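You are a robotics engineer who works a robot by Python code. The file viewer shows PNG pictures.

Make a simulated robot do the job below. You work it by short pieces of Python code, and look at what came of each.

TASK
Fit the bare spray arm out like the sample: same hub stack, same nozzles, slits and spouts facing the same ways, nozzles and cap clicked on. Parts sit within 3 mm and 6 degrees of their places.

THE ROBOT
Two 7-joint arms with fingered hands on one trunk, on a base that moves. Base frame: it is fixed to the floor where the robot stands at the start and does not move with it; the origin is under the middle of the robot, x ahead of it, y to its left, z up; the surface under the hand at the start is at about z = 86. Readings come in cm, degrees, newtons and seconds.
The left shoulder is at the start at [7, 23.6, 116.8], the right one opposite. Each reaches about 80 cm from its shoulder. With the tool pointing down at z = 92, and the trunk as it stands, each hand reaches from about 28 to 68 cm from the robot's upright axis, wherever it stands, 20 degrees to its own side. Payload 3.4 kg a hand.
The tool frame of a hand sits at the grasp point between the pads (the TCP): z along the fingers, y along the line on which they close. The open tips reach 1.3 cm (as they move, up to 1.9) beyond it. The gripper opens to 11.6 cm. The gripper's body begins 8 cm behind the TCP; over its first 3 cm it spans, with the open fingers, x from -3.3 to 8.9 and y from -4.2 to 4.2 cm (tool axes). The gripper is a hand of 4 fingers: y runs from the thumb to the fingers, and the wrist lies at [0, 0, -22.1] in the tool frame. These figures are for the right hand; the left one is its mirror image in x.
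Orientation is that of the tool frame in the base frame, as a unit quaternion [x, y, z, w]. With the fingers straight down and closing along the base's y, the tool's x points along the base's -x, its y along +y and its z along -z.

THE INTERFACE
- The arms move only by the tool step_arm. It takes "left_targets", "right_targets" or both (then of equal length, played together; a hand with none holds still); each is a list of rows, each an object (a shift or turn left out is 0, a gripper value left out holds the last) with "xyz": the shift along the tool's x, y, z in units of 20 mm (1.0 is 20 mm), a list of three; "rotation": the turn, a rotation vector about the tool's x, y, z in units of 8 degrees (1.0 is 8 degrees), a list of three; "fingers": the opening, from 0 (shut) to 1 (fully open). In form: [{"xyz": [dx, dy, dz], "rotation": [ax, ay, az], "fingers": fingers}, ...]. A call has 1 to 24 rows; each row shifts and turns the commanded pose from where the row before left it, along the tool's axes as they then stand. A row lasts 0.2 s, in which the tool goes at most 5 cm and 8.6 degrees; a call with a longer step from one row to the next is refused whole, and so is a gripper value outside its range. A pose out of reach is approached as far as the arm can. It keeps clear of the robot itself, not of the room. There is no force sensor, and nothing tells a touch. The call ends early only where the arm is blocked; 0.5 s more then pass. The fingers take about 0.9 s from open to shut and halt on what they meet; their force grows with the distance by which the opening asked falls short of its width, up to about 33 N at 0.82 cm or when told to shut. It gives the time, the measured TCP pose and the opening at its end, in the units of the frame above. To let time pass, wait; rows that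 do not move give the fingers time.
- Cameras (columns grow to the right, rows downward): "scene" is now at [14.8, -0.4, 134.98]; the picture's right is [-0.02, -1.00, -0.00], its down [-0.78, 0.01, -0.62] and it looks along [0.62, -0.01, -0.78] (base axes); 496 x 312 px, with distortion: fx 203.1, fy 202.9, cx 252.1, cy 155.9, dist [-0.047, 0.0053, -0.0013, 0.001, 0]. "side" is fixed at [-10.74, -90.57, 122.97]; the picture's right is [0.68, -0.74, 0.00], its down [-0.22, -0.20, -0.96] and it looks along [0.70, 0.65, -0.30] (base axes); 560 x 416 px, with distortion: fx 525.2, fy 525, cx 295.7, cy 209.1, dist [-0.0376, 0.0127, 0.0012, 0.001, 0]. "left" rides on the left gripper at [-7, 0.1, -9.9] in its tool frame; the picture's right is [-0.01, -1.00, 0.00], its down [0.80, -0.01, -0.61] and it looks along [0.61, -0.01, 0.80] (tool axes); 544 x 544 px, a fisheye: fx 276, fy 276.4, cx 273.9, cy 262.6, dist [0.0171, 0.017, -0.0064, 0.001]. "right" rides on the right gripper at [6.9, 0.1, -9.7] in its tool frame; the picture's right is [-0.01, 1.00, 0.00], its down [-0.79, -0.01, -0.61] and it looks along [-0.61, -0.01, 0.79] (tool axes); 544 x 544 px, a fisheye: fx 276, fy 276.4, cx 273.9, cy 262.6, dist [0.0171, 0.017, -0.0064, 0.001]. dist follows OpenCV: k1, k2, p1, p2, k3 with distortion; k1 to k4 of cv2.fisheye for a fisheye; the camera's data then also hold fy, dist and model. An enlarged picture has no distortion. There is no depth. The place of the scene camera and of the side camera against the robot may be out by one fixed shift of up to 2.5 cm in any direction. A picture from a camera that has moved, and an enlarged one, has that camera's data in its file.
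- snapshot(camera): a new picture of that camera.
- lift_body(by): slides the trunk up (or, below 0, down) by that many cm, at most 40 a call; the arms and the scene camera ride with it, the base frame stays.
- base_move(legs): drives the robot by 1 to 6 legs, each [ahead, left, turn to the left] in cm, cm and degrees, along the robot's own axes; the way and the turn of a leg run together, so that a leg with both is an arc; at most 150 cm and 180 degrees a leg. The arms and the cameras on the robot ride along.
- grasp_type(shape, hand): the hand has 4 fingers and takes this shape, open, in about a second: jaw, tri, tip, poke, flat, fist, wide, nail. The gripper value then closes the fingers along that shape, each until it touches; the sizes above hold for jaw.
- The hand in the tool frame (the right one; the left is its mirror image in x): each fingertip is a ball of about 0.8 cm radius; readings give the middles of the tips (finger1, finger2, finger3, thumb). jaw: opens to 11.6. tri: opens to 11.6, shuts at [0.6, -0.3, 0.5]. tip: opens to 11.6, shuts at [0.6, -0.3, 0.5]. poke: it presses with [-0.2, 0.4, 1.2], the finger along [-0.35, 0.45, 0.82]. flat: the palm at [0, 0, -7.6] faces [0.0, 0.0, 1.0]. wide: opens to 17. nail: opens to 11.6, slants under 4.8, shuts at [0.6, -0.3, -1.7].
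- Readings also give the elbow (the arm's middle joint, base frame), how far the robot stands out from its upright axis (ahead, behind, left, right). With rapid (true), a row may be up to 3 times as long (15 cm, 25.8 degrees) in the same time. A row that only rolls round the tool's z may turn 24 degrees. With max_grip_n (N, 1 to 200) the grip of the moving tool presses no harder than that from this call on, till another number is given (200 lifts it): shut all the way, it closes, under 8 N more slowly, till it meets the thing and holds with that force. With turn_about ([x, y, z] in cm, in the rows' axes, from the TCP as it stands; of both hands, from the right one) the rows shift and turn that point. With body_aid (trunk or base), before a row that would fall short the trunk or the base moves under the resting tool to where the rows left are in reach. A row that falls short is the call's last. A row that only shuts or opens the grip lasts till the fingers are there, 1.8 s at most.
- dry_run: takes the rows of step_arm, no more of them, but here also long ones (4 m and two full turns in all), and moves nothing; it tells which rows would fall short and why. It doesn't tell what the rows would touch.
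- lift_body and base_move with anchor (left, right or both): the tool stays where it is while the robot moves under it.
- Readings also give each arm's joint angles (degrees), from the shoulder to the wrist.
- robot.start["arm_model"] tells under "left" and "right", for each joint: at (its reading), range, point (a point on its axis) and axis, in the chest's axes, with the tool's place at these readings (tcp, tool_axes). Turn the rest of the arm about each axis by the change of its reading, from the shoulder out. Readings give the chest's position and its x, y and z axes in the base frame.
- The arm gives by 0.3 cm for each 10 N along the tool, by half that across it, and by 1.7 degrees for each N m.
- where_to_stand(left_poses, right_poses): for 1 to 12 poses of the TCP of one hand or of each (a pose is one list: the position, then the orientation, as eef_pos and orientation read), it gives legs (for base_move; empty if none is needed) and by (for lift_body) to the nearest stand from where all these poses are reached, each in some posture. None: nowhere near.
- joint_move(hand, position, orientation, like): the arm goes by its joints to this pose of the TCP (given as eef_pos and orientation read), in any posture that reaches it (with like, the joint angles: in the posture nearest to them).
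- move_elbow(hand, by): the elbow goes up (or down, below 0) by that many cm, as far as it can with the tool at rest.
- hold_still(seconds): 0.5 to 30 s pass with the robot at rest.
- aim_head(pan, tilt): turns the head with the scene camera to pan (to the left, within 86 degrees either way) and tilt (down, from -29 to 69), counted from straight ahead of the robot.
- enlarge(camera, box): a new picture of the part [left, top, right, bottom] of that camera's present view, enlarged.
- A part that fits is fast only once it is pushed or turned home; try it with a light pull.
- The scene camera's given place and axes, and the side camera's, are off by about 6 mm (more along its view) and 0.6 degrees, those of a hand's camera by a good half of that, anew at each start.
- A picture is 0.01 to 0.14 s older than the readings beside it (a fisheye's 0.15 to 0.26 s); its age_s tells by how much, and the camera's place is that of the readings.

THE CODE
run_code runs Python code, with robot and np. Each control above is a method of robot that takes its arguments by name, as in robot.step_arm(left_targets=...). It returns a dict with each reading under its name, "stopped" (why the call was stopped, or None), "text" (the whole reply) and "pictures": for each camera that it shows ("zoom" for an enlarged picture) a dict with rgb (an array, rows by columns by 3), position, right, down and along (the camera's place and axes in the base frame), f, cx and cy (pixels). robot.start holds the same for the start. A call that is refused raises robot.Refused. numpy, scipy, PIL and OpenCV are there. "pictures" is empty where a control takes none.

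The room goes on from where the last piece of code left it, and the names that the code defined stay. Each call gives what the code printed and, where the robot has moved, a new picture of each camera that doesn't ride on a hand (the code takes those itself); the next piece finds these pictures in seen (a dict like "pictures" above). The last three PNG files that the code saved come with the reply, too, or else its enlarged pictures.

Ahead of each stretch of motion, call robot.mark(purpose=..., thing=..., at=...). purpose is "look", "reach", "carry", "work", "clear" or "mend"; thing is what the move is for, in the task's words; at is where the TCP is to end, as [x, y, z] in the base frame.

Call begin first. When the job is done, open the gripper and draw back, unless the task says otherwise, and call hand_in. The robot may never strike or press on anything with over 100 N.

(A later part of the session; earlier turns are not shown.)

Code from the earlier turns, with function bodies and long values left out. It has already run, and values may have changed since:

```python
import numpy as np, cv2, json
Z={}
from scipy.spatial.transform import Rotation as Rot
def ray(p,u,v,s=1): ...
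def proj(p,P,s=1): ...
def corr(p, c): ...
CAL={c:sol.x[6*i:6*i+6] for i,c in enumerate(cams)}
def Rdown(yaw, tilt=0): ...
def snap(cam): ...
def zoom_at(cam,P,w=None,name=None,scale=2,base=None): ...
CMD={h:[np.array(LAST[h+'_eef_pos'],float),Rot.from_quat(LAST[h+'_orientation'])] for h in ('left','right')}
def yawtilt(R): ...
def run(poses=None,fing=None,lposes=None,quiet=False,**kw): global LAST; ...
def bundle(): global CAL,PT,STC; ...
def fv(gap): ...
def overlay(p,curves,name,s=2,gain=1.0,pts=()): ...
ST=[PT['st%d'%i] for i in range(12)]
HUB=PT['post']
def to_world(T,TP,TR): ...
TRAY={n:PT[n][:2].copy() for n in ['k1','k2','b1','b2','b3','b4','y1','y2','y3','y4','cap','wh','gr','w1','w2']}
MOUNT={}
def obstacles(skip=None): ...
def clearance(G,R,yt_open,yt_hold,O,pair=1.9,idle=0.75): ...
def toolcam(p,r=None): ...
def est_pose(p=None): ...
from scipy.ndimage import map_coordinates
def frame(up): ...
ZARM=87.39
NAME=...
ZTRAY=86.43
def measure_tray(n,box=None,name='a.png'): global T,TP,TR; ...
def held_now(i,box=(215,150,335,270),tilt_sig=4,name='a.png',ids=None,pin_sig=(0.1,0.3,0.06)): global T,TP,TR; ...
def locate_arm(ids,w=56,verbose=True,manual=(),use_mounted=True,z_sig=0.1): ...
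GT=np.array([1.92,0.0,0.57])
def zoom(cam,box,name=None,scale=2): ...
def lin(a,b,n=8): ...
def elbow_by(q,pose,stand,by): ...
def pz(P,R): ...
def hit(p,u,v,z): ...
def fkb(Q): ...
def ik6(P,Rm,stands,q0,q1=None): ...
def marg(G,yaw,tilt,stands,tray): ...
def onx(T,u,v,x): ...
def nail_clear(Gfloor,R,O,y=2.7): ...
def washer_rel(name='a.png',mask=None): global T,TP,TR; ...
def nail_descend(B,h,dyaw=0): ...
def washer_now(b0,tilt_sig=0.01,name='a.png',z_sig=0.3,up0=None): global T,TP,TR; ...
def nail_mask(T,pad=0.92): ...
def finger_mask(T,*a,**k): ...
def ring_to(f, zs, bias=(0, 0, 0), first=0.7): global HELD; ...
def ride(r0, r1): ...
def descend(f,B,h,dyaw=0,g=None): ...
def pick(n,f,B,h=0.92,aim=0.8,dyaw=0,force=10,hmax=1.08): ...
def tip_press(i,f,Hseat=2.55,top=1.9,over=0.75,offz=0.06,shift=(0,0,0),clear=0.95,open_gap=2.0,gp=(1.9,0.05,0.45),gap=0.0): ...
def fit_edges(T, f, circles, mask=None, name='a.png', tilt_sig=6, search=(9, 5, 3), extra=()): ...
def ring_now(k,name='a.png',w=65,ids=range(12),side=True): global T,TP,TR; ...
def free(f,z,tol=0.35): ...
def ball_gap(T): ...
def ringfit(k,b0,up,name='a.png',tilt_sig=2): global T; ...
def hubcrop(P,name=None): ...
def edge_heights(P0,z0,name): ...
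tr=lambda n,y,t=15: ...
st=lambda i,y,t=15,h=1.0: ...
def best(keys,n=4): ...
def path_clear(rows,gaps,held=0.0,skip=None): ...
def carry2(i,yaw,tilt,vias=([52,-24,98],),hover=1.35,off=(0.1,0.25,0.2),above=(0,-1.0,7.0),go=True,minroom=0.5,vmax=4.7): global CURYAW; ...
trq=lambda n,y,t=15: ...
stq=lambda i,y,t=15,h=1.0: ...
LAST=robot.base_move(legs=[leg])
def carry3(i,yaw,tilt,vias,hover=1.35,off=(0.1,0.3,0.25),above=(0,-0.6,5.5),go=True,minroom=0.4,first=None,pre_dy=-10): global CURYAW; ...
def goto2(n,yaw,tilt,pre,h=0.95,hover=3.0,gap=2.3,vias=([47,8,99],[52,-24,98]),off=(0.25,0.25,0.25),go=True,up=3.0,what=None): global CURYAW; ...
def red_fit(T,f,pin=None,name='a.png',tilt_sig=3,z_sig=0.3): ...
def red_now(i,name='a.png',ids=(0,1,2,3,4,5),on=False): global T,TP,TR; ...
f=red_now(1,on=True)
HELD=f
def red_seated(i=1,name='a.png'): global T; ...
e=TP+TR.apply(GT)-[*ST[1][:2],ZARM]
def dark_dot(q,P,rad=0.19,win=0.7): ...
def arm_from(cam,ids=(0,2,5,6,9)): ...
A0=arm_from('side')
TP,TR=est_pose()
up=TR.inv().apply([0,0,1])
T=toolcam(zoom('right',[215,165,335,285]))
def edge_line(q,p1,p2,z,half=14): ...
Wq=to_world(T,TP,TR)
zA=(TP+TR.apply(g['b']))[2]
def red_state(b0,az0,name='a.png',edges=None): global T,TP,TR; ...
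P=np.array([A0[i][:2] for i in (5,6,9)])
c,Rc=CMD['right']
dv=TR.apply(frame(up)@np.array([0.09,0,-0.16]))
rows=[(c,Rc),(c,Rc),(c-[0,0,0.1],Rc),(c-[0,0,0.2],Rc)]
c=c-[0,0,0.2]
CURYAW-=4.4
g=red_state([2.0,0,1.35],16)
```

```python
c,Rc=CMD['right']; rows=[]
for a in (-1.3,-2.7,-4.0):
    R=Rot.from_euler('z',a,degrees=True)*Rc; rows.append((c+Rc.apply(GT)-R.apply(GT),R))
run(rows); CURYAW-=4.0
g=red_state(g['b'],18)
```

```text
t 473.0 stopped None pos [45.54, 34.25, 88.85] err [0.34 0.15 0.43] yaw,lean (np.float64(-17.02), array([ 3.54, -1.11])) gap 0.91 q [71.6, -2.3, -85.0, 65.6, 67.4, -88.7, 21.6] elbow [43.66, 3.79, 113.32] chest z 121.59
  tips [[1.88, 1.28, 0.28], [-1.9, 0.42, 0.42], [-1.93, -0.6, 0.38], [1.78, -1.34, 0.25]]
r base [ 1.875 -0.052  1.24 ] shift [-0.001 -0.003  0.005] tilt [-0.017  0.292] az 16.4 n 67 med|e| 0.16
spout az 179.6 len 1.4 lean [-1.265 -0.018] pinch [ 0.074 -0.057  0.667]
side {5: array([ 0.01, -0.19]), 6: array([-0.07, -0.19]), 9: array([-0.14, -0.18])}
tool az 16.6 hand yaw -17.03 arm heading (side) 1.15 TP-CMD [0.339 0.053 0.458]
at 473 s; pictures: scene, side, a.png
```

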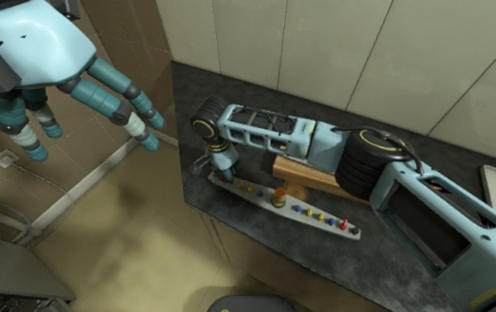

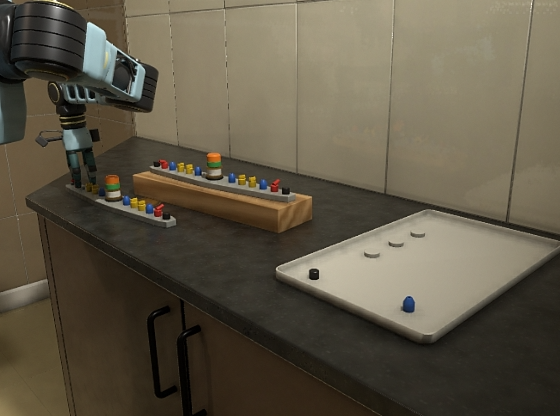

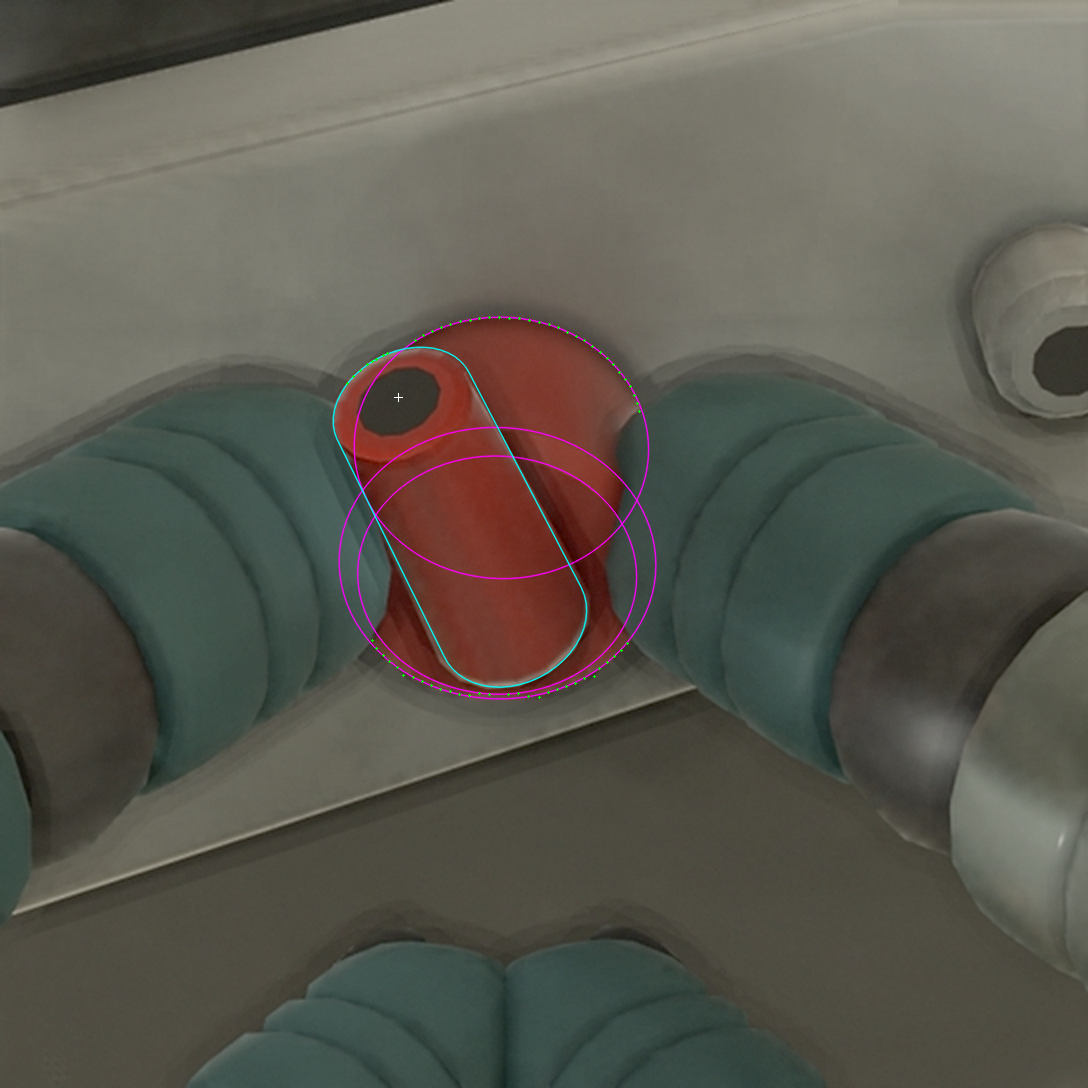

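```python
c,Rc=CMD['right']; R=Rot.from_euler('z',1.4,degrees=True)*Rc; c1=c+Rc.apply(GT)-R.apply(GT)
zb=zoom_at('side',ST[1]+[0,0,0.5],40); overlay(zb,[],'b.png',gain=1.6)
robot.mark(purpose='work',thing='red nozzle, light pull to check the click',at=[float(x) for x in c1+[0,0,0.45]])
run([(c1,R),(c1+[0,0,0.22],R),(c1+[0,0,0.45],R)]); CURYAW+=1.4
g=red_state(g['b'],17)
za=zoom_at('side',ST[1]+[0,0,0.5],40); overlay(za,[],'c.png',gain=1.6)
```

```text
t 474.1 stopped None pos [45.62, 34.17, 89.0] err [0.41 0.03 0.13] yaw,lean (np.float64(-16.23), array([ 4.11, -1.17])) gap 0.91 q [72.0, -2.3, -85.1, 66.1, 67.1, -89.1, 21.2] elbow [43.34, 3.96, 113.22] chest z 121.59
  tips [[1.88, 1.28, 0.28], [-1.9, 0.42, 0.42], [-1.93, -0.6, 0.38], [1.87, -1.39, 0.27]]
r base [ 1.927 -0.054  1.245] shift [ 0.003 -0.003  0.014] tilt [-0.29   0.583] az 15.1 n 64 med|e| 0.26
spout az 178.8 len 1.41 lean [-1.096 -0.254] pinch [ 0.032 -0.06   0.674]
side {5: array([0.22, 0.14]), 6: array([ 0.06, -0.03]), 9: array([-0.08, -0.14])}
tool az 15.0 hand yaw -16.29 arm heading (side) 0.72 TP-CMD [ 0.423 -0.048  0.203]
at 474 s; pictures: scene, side, b.png, a.png, c.png
```

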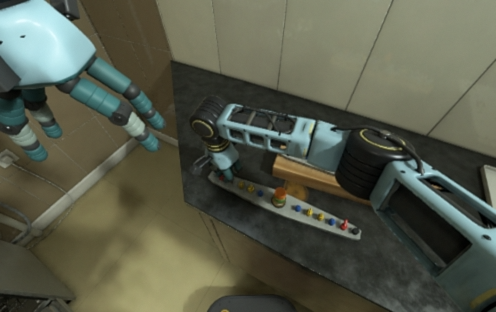

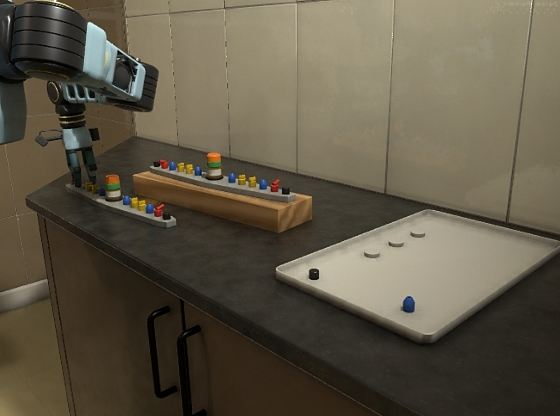

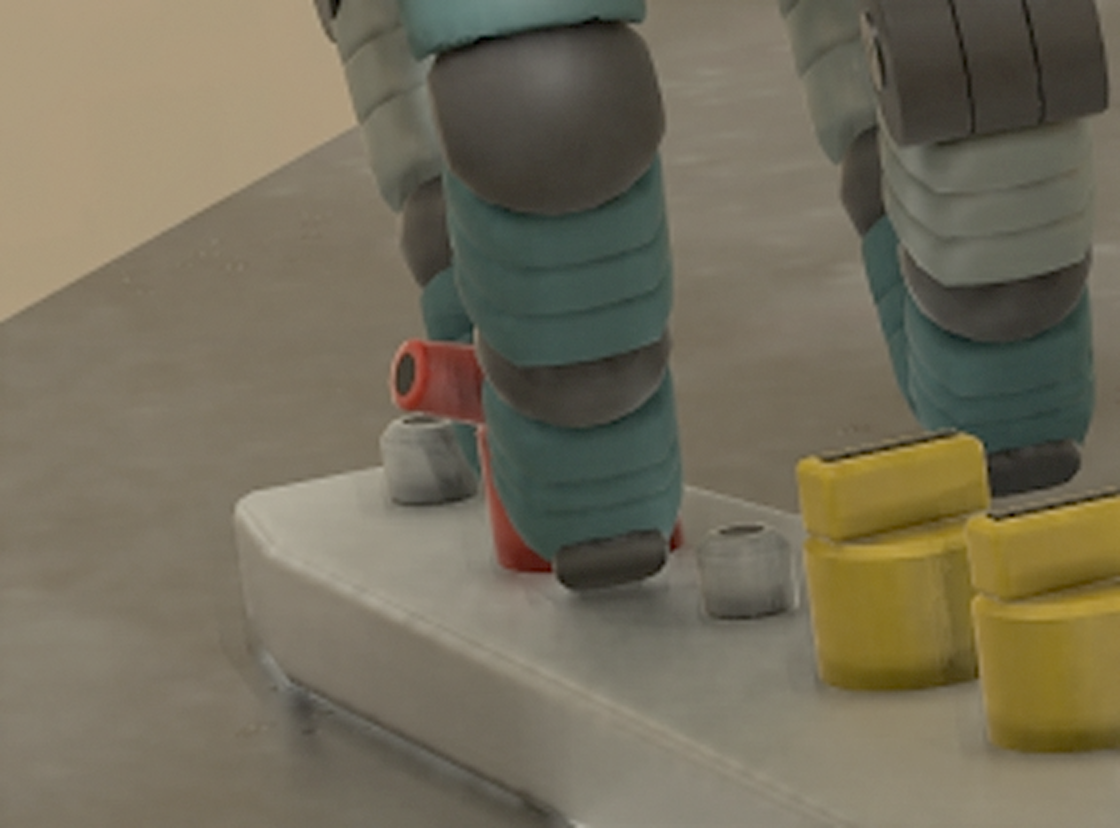

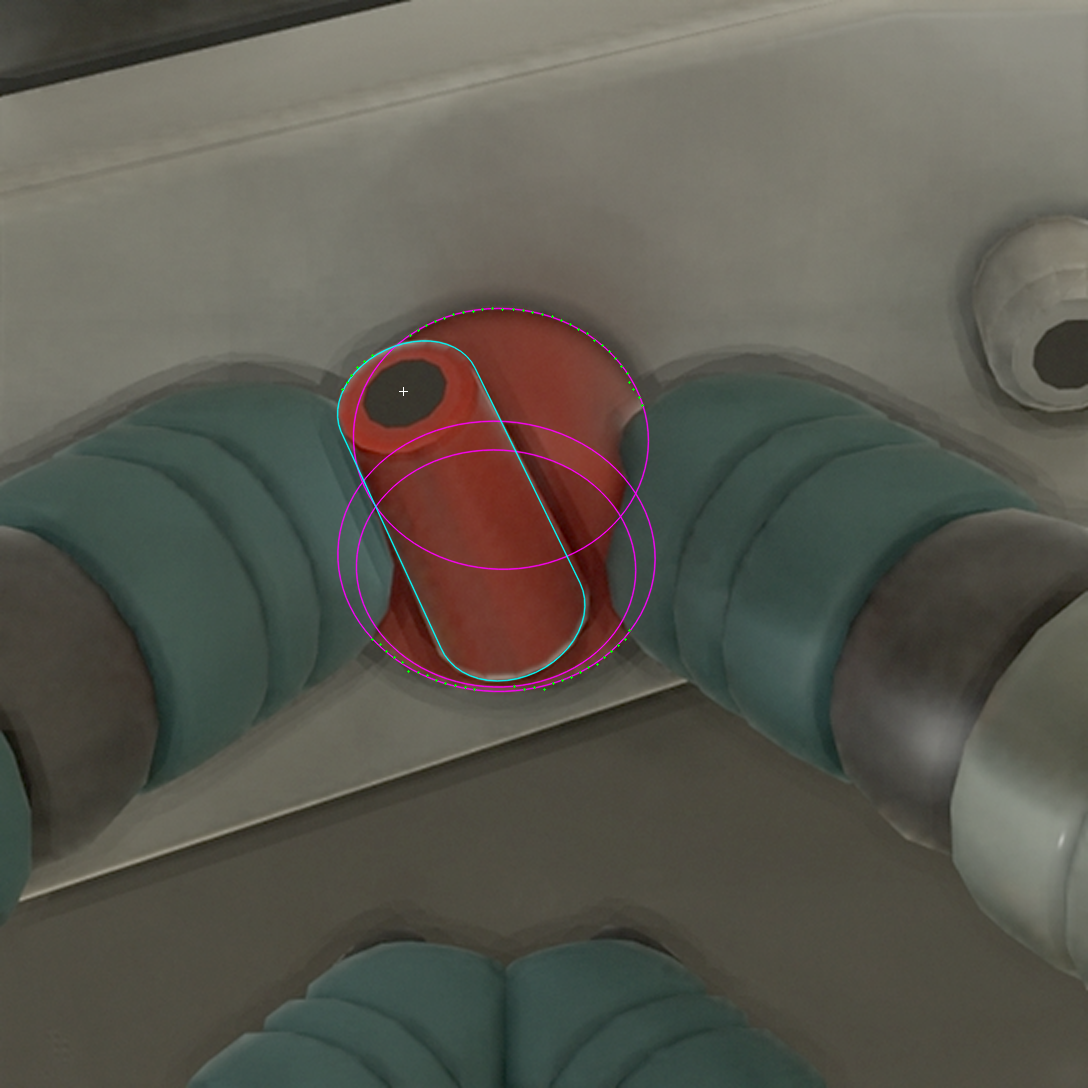

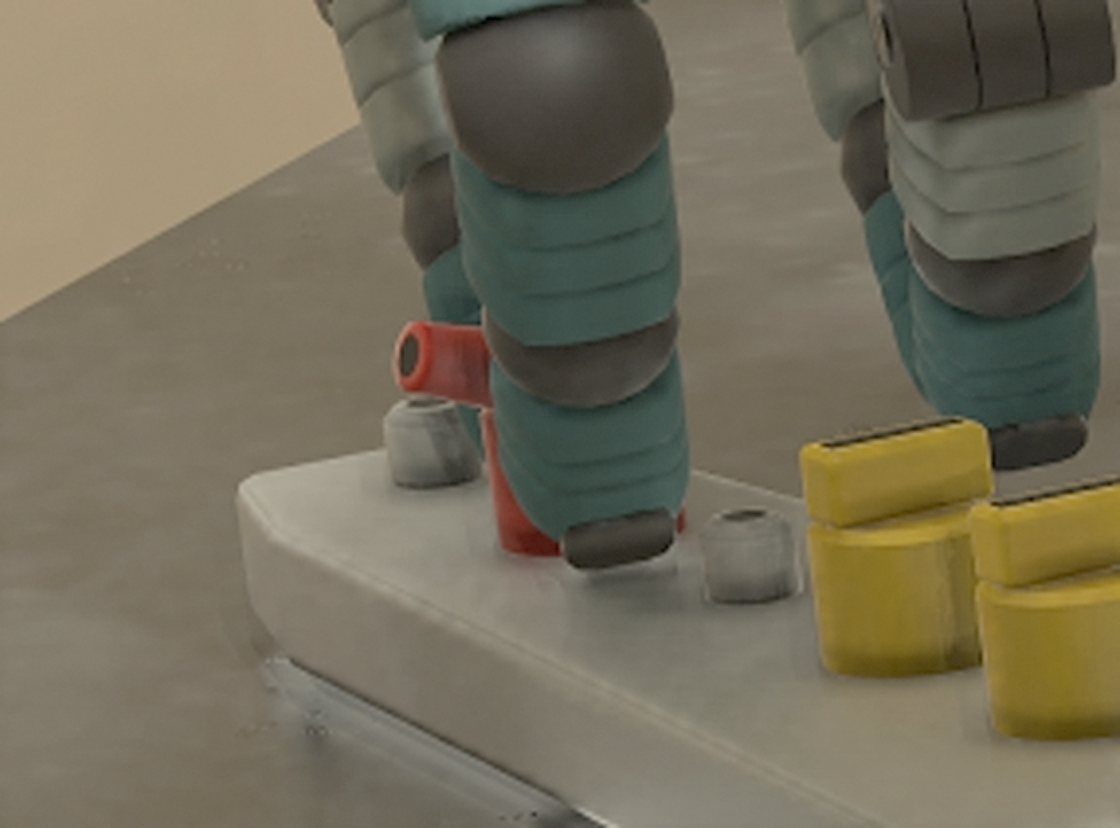

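```python
MOUNT[1]='r1'
c,Rc=CMD['right']
pre=([(c+[0,0,z],Rc) for z in (-0.12,-0.24,-0.24,0.2,1.1,2.5,4.3)],[None,None,fv(1.85),None,None,None,None])
for yaw in (-15,-22,-30):
    print(yaw, clearance([*TRAY['b1'],ZTRAY+0.85],Rdown(yaw,15),1.75,1.35,obstacles('b1')))
print(goto2('b1',-16,15,pre,vias=([45,12,99.3],[50,-22,98]),go=False))
```

```text
-15 (2.08, 'rim')
-22 (1.93, 'rim')
-30 (1.68, 'rim')
30 rows; least room (3.5, 'rim') [(4.8, 'r1'), (5.8, 'y2'), (5.5, 'stack'), (3.7, 'stack'), (4.2, 'stack'), (4.8, 'stack')]
right hand would fall short: row 10, 11, 12 (row 10: joint 4 at its end (1 is at the shoulder); short by 1.2 cm and 0.0 degrees; another posture of the arm reaches the last pose; with body_aid the robot looks for a place from which the rows are in reach)
right fingertips at the last pose, as now bent (base frame): [[46.6, -57.4, 87.6], [49.9, -59.2, 88.6], [49.6, -60.1, 88.6], [45.9, -59.8, 87.7]]
False
at 474 s; pictures: scene, side
```

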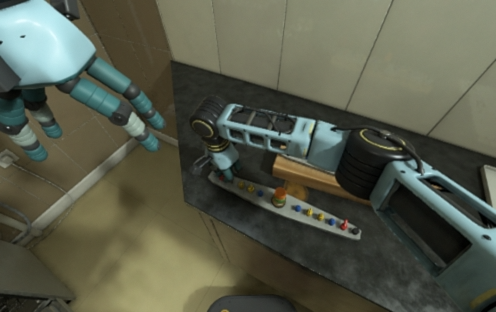

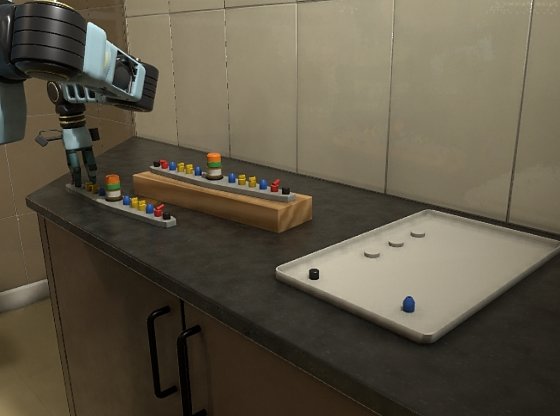

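```python
for vs,tl in [(([46,13,99.3],[51.5,-8,99],[53,-26,98]),12),(([46,13,99.3],[52,-10,98.5],[54,-26,97]),15)]:
    print(goto2('b1',-16,tl,pre,vias=vs,go=False))
```

```text
30 rows; least room (3.2, 'sample') [(4.8, 'r1'), (5.8, 'y2'), (5.6, 'stack'), (3.7, 'stack'), (4.4, 'stack'), (4.9, 'stack')]
True
30 rows; least room (2.0, 'sample') [(4.8, 'r1'), (5.8, 'y2'), (5.6, 'stack'), (3.7, 'stack'), (4.3, 'stack'), (4.9, 'stack')]
True
at 474 s; pictures: scene, side
```

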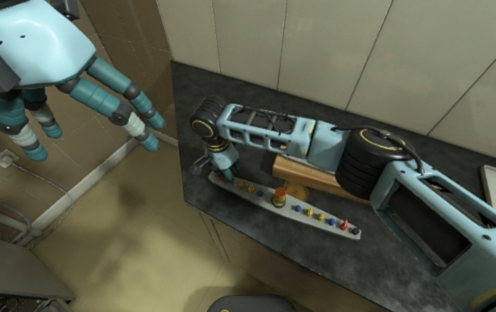

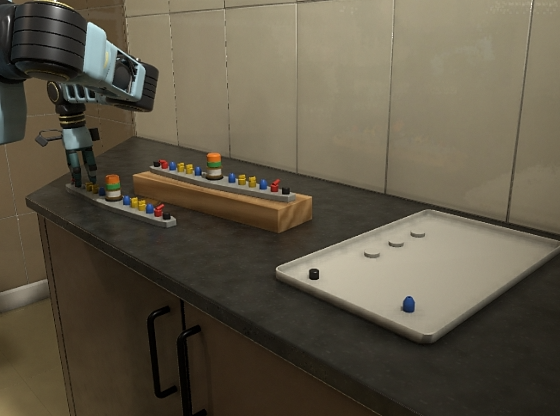

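```python
vs=([46,13,99.3],[52,-8,99],[53.5,-26,98])
ok=goto2('b1',-16,15,pre,vias=vs,go=False); print(ok)
if ok:
    robot.mark(purpose='clear',thing=NAME['r'],at=[float(x) for x in pre[0][-1][0]])
    goto2('b1',-16,15,pre,vias=vs)
    f,B=measure_tray('b1')
    Z['d8']=zoom_at('side',ST[1]+[0,-3,.5],70); overlay(Z['d8'],[],'b.png',gain=1.6)
```

```text
30 rows; least room (3.0, 'sample') [(4.8, 'r1'), (5.8, 'y2'), (5.6, 'stack'), (3.7, 'stack'), (4.3, 'stack'), (4.9, 'stack')]
True
30 rows; least room (3.0, 'sample') [(4.8, 'r1'), (5.8, 'y2'), (5.6, 'stack'), (3.7, 'stack'), (4.3, 'stack'), (4.9, 'stack')]
t 482.5 stopped None pos [47.97, -59.05, 91.53] err [0.5  0.02 0.35] yaw,lean (np.float64(-15.89), array([14.34, -4.07])) gap 2.21 q [87.0, 127.8, -106.9, 68.2, 104.7, -58.6, -110.6] elbow [19.78, -38.47, 121.44] chest z 121.59
  tips [[1.89, 1.9, 0.51], [-1.97, 1.9, 0.51], [-1.89, -1.93, 0.5], [1.92, -1.82, 0.5]]
b base [3.333 0.459 4.258] shift [ 0.044 -0.201  0.099] tilt [-0. -0.] az -164.0 n 126 med|e| 0.52
b1 at [ 46.093 -58.145  86.529] az 0.0 TP-CMD [ 0.522 -0.092  0.332]
at 482 s; pictures: scene, side, a.png, b.png
```

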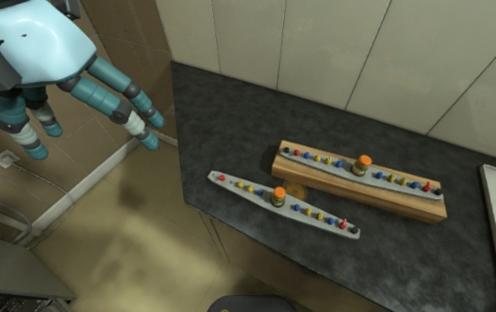

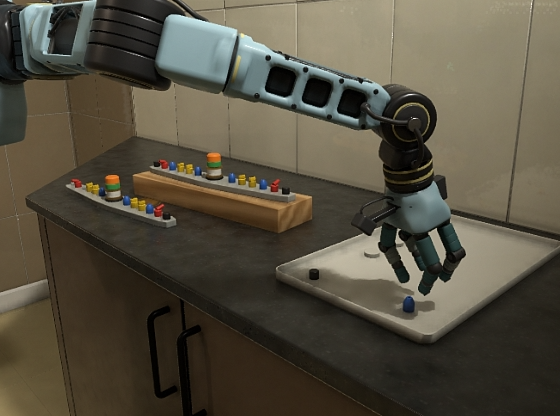

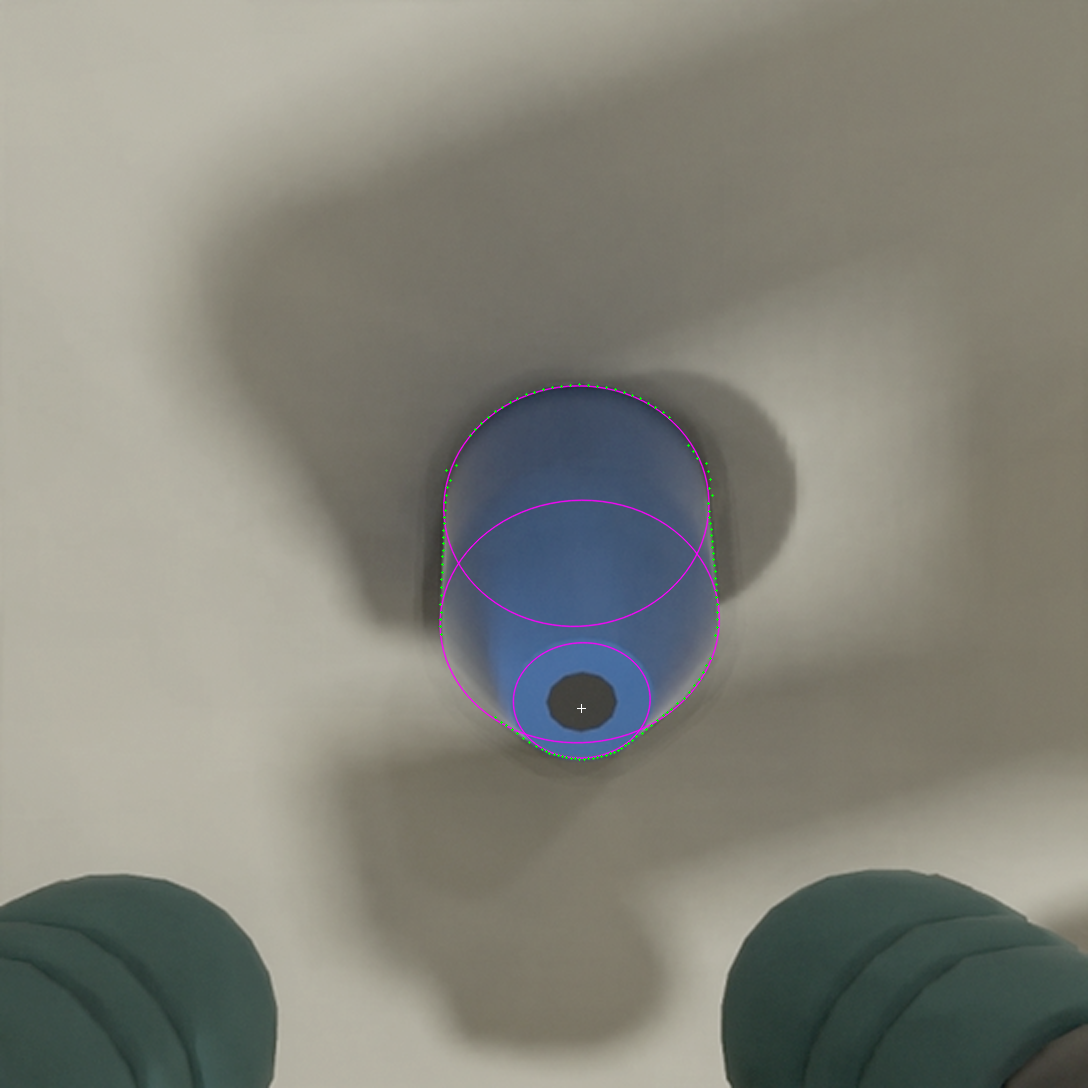

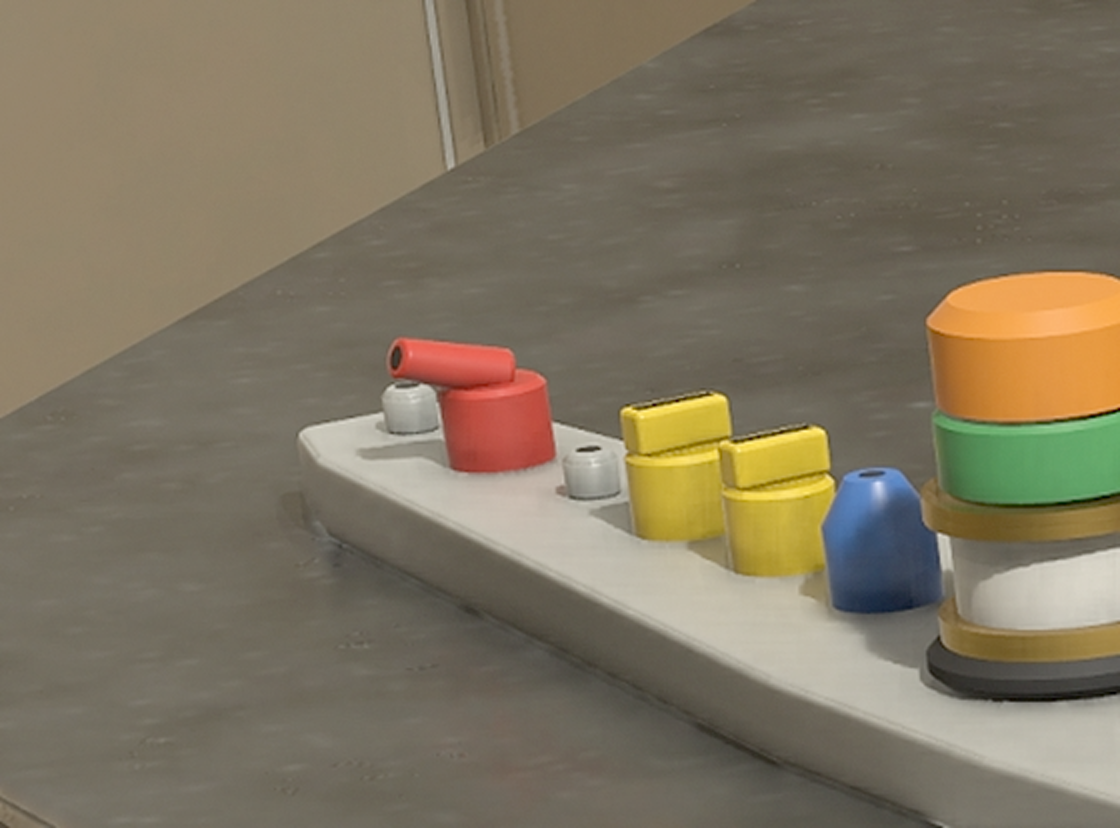

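```python
ok=pick('b1',f,B,h=0.9,aim=0.8); print(ok, HELD['h'], HELD['b'])
```

```text
t 483.8 stopped None pos [47.73, -58.42, 88.44] err [0.52 0.1  0.39] yaw,lean (np.float64(-16.0), array([14.23, -4.06])) gap 2.21 q [90.0, 127.3, -112.9, 68.3, 104.5, -54.5, -110.5] elbow [19.92, -38.93, 120.3] chest z 121.59
  tips [[1.89, 1.9, 0.51], [-1.97, 1.9, 0.51], [-1.89, -1.93, 0.5], [1.92, -1.82, 0.5]]
b base [ 2.104 -0.215  1.536] shift [-0.072  0.214 -0.081] tilt [-0. -0.] az -164.0 n 148 med|e| 0.52
pinch rel. base [ 0.072 -0.214  0.981] az -0.0
t 486.1 stopped None pos [47.7, -58.77, 88.48] err [ 0.48 -0.02  0.43] yaw,lean (np.float64(-15.99), array([14.32, -4.19])) gap 0.66 q [90.3, 127.1, -113.0, 67.6, 104.7, -54.7, -111.0] elbow [19.86, -38.73, 120.54] chest z 121.59
  tips [[1.92, 1.66, 0.44], [-1.85, 0.61, 0.32], [-1.93, -0.63, 0.34], [1.83, -1.19, 0.42]]
b base [1.953 0.18  1.589] shift [-0.233 -0.18  -0.013] tilt [-1.437  1.065] az -164.0 n 95 med|e| 0.68
held: pinch rel. base [0.215 0.154 1.001]
b base [2.024 0.245 1.443] shift [ 0.104 -0.069  0.124] tilt [ 1.273 -3.296] az -164.0 n 110 med|e| 0.12
tip distance 2.88 moved 0.18
True 0.8645783410510057 [2.024 0.245 1.443]
at 487 s; pictures: scene, side, b.png, a.png, c.png
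```

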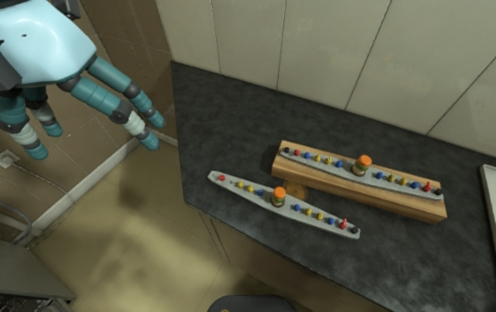

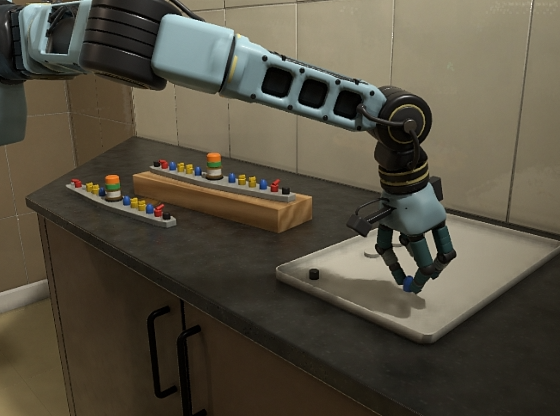

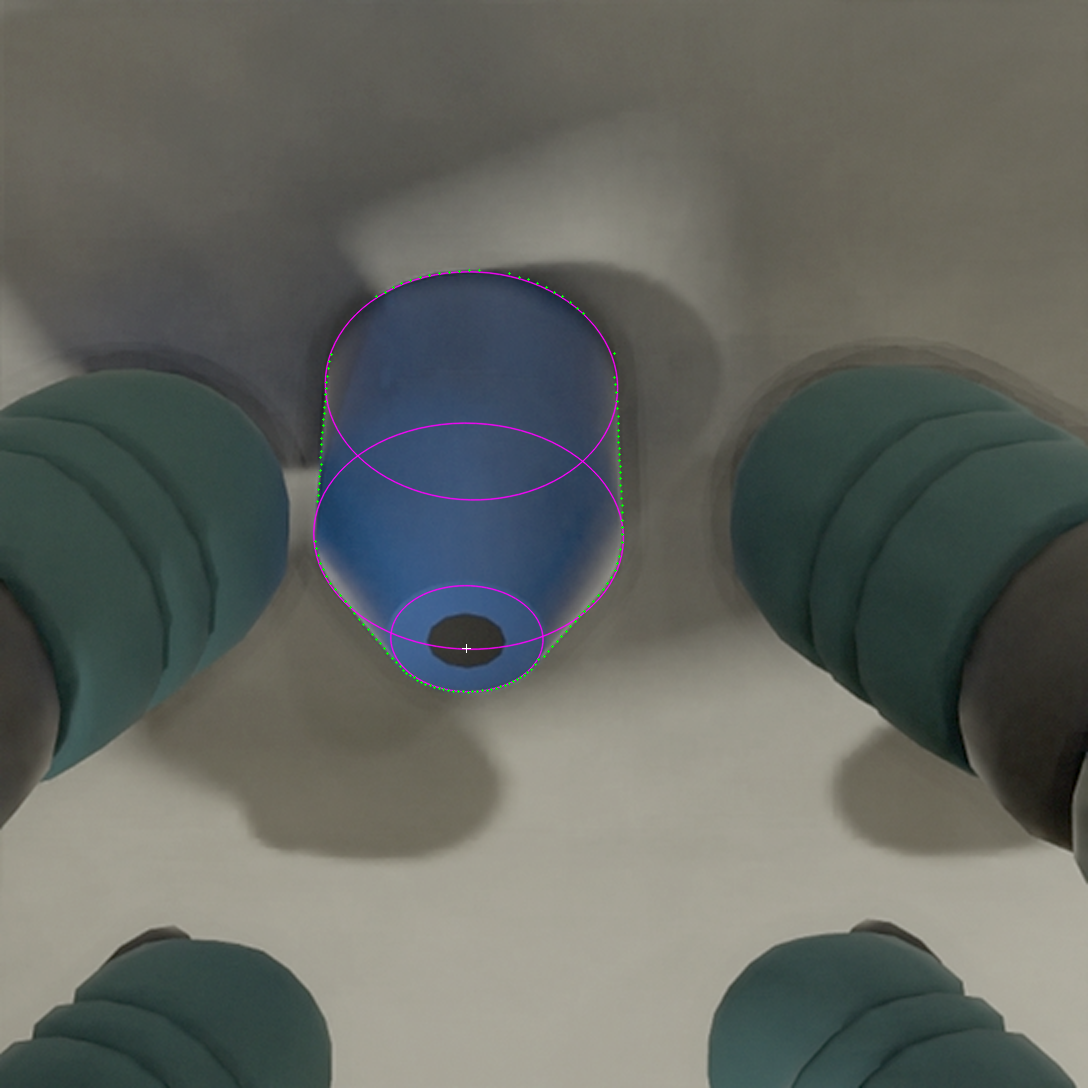

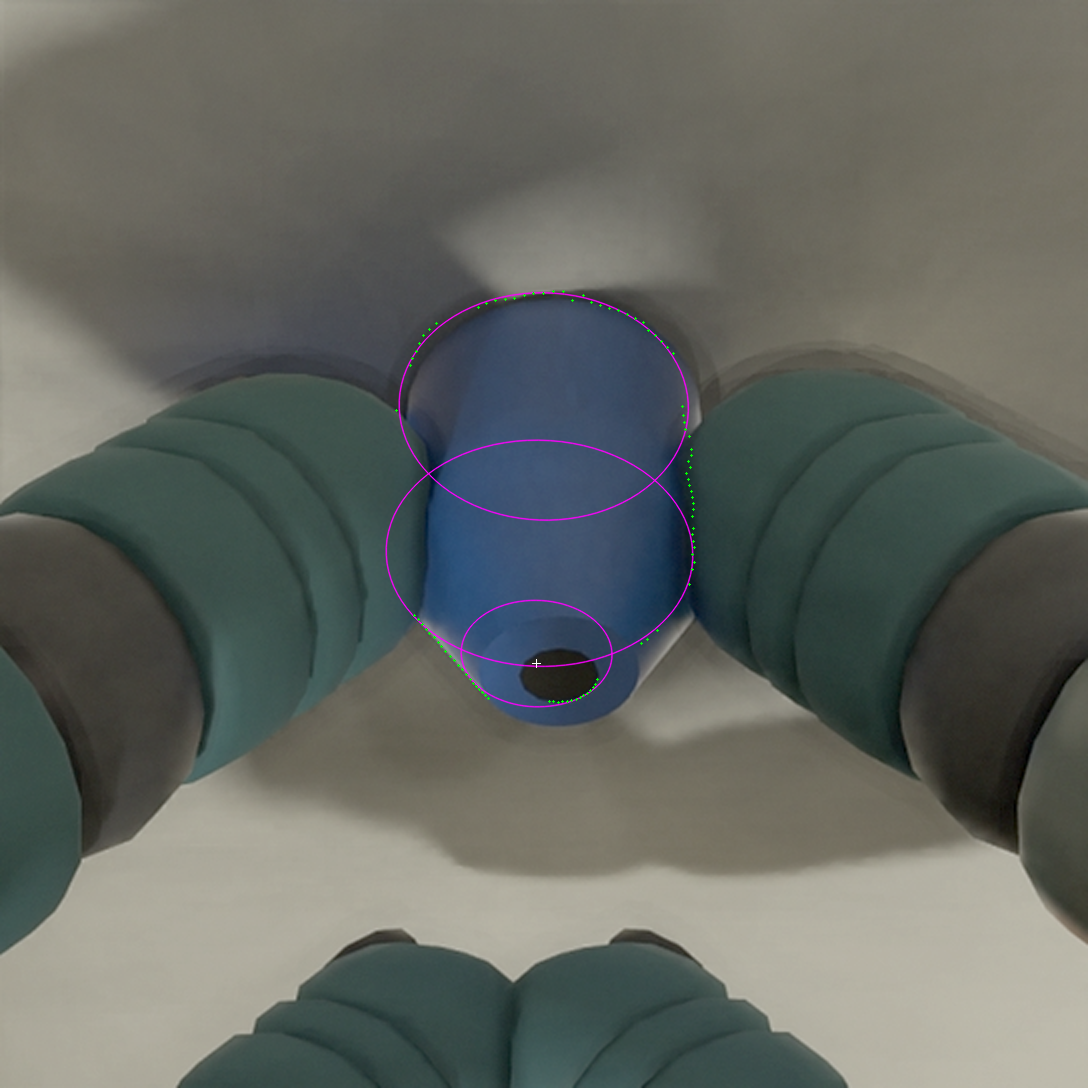

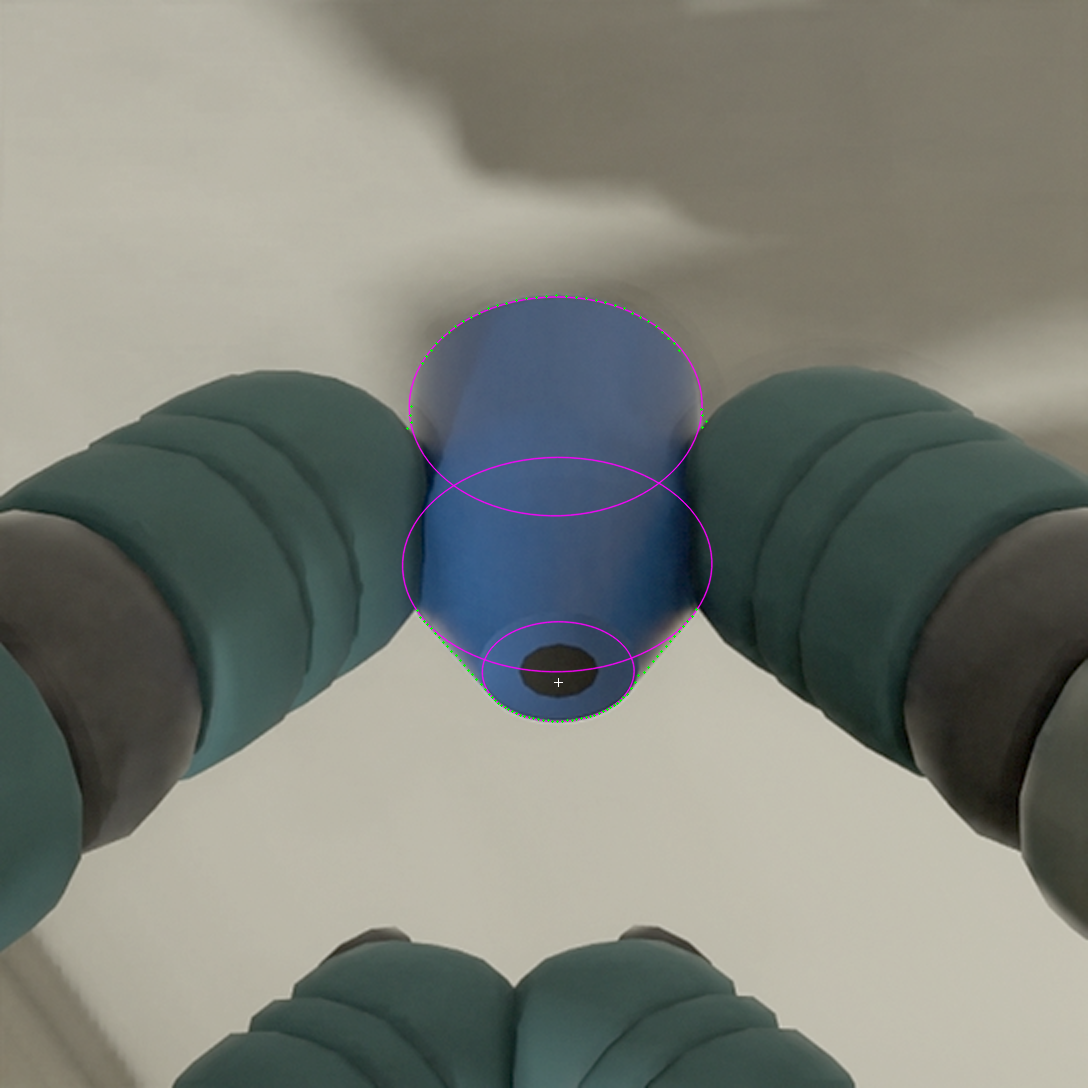

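```python
del TRAY['b1']
print('up',HELD['up'],'pinch pt',HELD['b']+HELD['h']*HELD['up'], 'lean world',np.degrees(CMD['right'][1].apply(HELD['up'])[:2]))
for yaw in (40,44,48,52,56,60):
    print(yaw,[clearance([*ST[2][:2],ZARM+h],Rdown(yaw,15),1.75,1.45,obstacles(2)) for h in (1.1,1.3)], marg([*ST[2][:2],ZARM+1.1],yaw,15,STANDS if 'STANDS' in globals() else None,False)[0] if False else '')
print(carry3(2,48,15,vias=([53.5,-26,98],[52,-8,99],[46,17,99]),first=(0,2,2.6),off=(0.3,0.3,0.25),go=False))
```

```text
up [-0.297 -0.002 -0.955] pinch pt [1.767 0.243 0.617] lean world [ 2.139 -0.728]
40 [(0.13, 'y2'), (0.17, 'y2')] 
44 [(0.31, 'y2'), (0.34, 'y2')] 
48 [(0.35, 'r1'), (0.51, 'r1')] 
52 [(0.25, 'r1'), (0.39, 'r1')] 
56 [(0.18, 'r1'), (0.27, 'r1')] 
60 [(0.08, 'r1'), (0.19, 'r1')] 
24 rows; least room (0.7, 'y2') [(4.2, 'stack'), (3.6, 'stack'), (4.7, 'stack'), (5.7, 'y2'), (3.8, 'y2'), (1.6, 'y2'), (0.7, 'y2')]
True
at 487 s; pictures: scene, side
```

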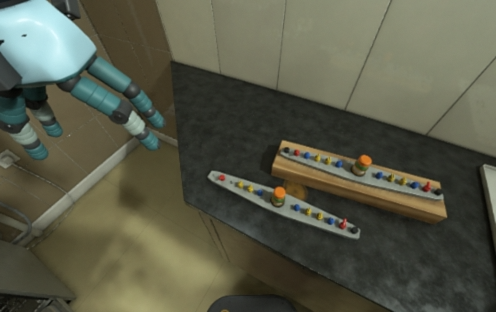

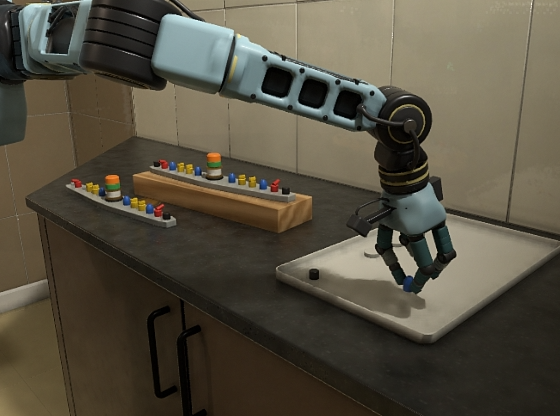

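```python
for yaw in (44,46,48,50,52):
    R_=Rdown(yaw,17); print(yaw,[clearance(np.array([*ST[2][:2],ZARM+h])+R_.apply([0.1,-0.22,0]),R_,1.75,1.45,obstacles(2)) for h in (1.1,1.3)])
if carry3(2,48,17,vias=([53.5,-26,98],[52,-8,99],[46,17,99]),first=(0,2,2.6),off=(0.3,0.3,0.25)):
    f=held_now(2)
    overlay(snap('right'),[],'b.png',gain=1.3)
```

```text
44 [(0.18, 'y2'), (0.2, 'y2')]
46 [(0.27, 'y2'), (0.29, 'y2')]
48 [(0.35, 'y2'), (0.37, 'y2')]
50 [(0.34, 'r1'), (0.45, 'r1')]
52 [(0.27, 'r1'), (0.37, 'r1')]
24 rows; least room (0.6, 'y2') [(4.1, 'stack'), (3.6, 'stack'), (4.7, 'stack'), (5.6, 'y2'), (3.8, 'y2'), (1.5, 'y2'), (0.6, 'y2')]
t 493.7 stopped None pos [45.06, 32.33, 91.38] err [ 0.28 -0.06  0.2 ] yaw,lean (np.float64(47.88), array([11.42, 12.26])) gap 0.7 q [72.7, 12.7, -86.9, 93.6, 58.2, -81.8, -29.4] elbow [46.86, -2.35, 113.24] chest z 121.36
  tips [[1.94, 1.51, 0.4], [-1.85, 0.61, 0.32], [-1.93, -0.63, 0.34], [1.78, -1.16, 0.34]]
marks [(2, 0.96, 0.24), (3, 'y', 0.23), (4, 'y', 0.28), (5, 'b', 0.54)] used [(2, 0.001), (3, 0.004), (4, 0.005), (5, 0.001)] dpose [ 0.013  0.194 -0.039  0.004  0.007 -0.412]
b base [1.834 0.186 1.403] shift [-0.169  0.058  0.094] tilt [-0.972  0.276] az -164.0 n 108 med|e| 0.23
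base - stub top [0.225 0.02  1.272] axis lean deg [ 0.549 -0.531] az 64.3 want 1.6 pinch h 0.77 TP-CMD [0.356 0.244 0.08 ]
at 494 s; pictures: scene, side, a.png, b.png
```

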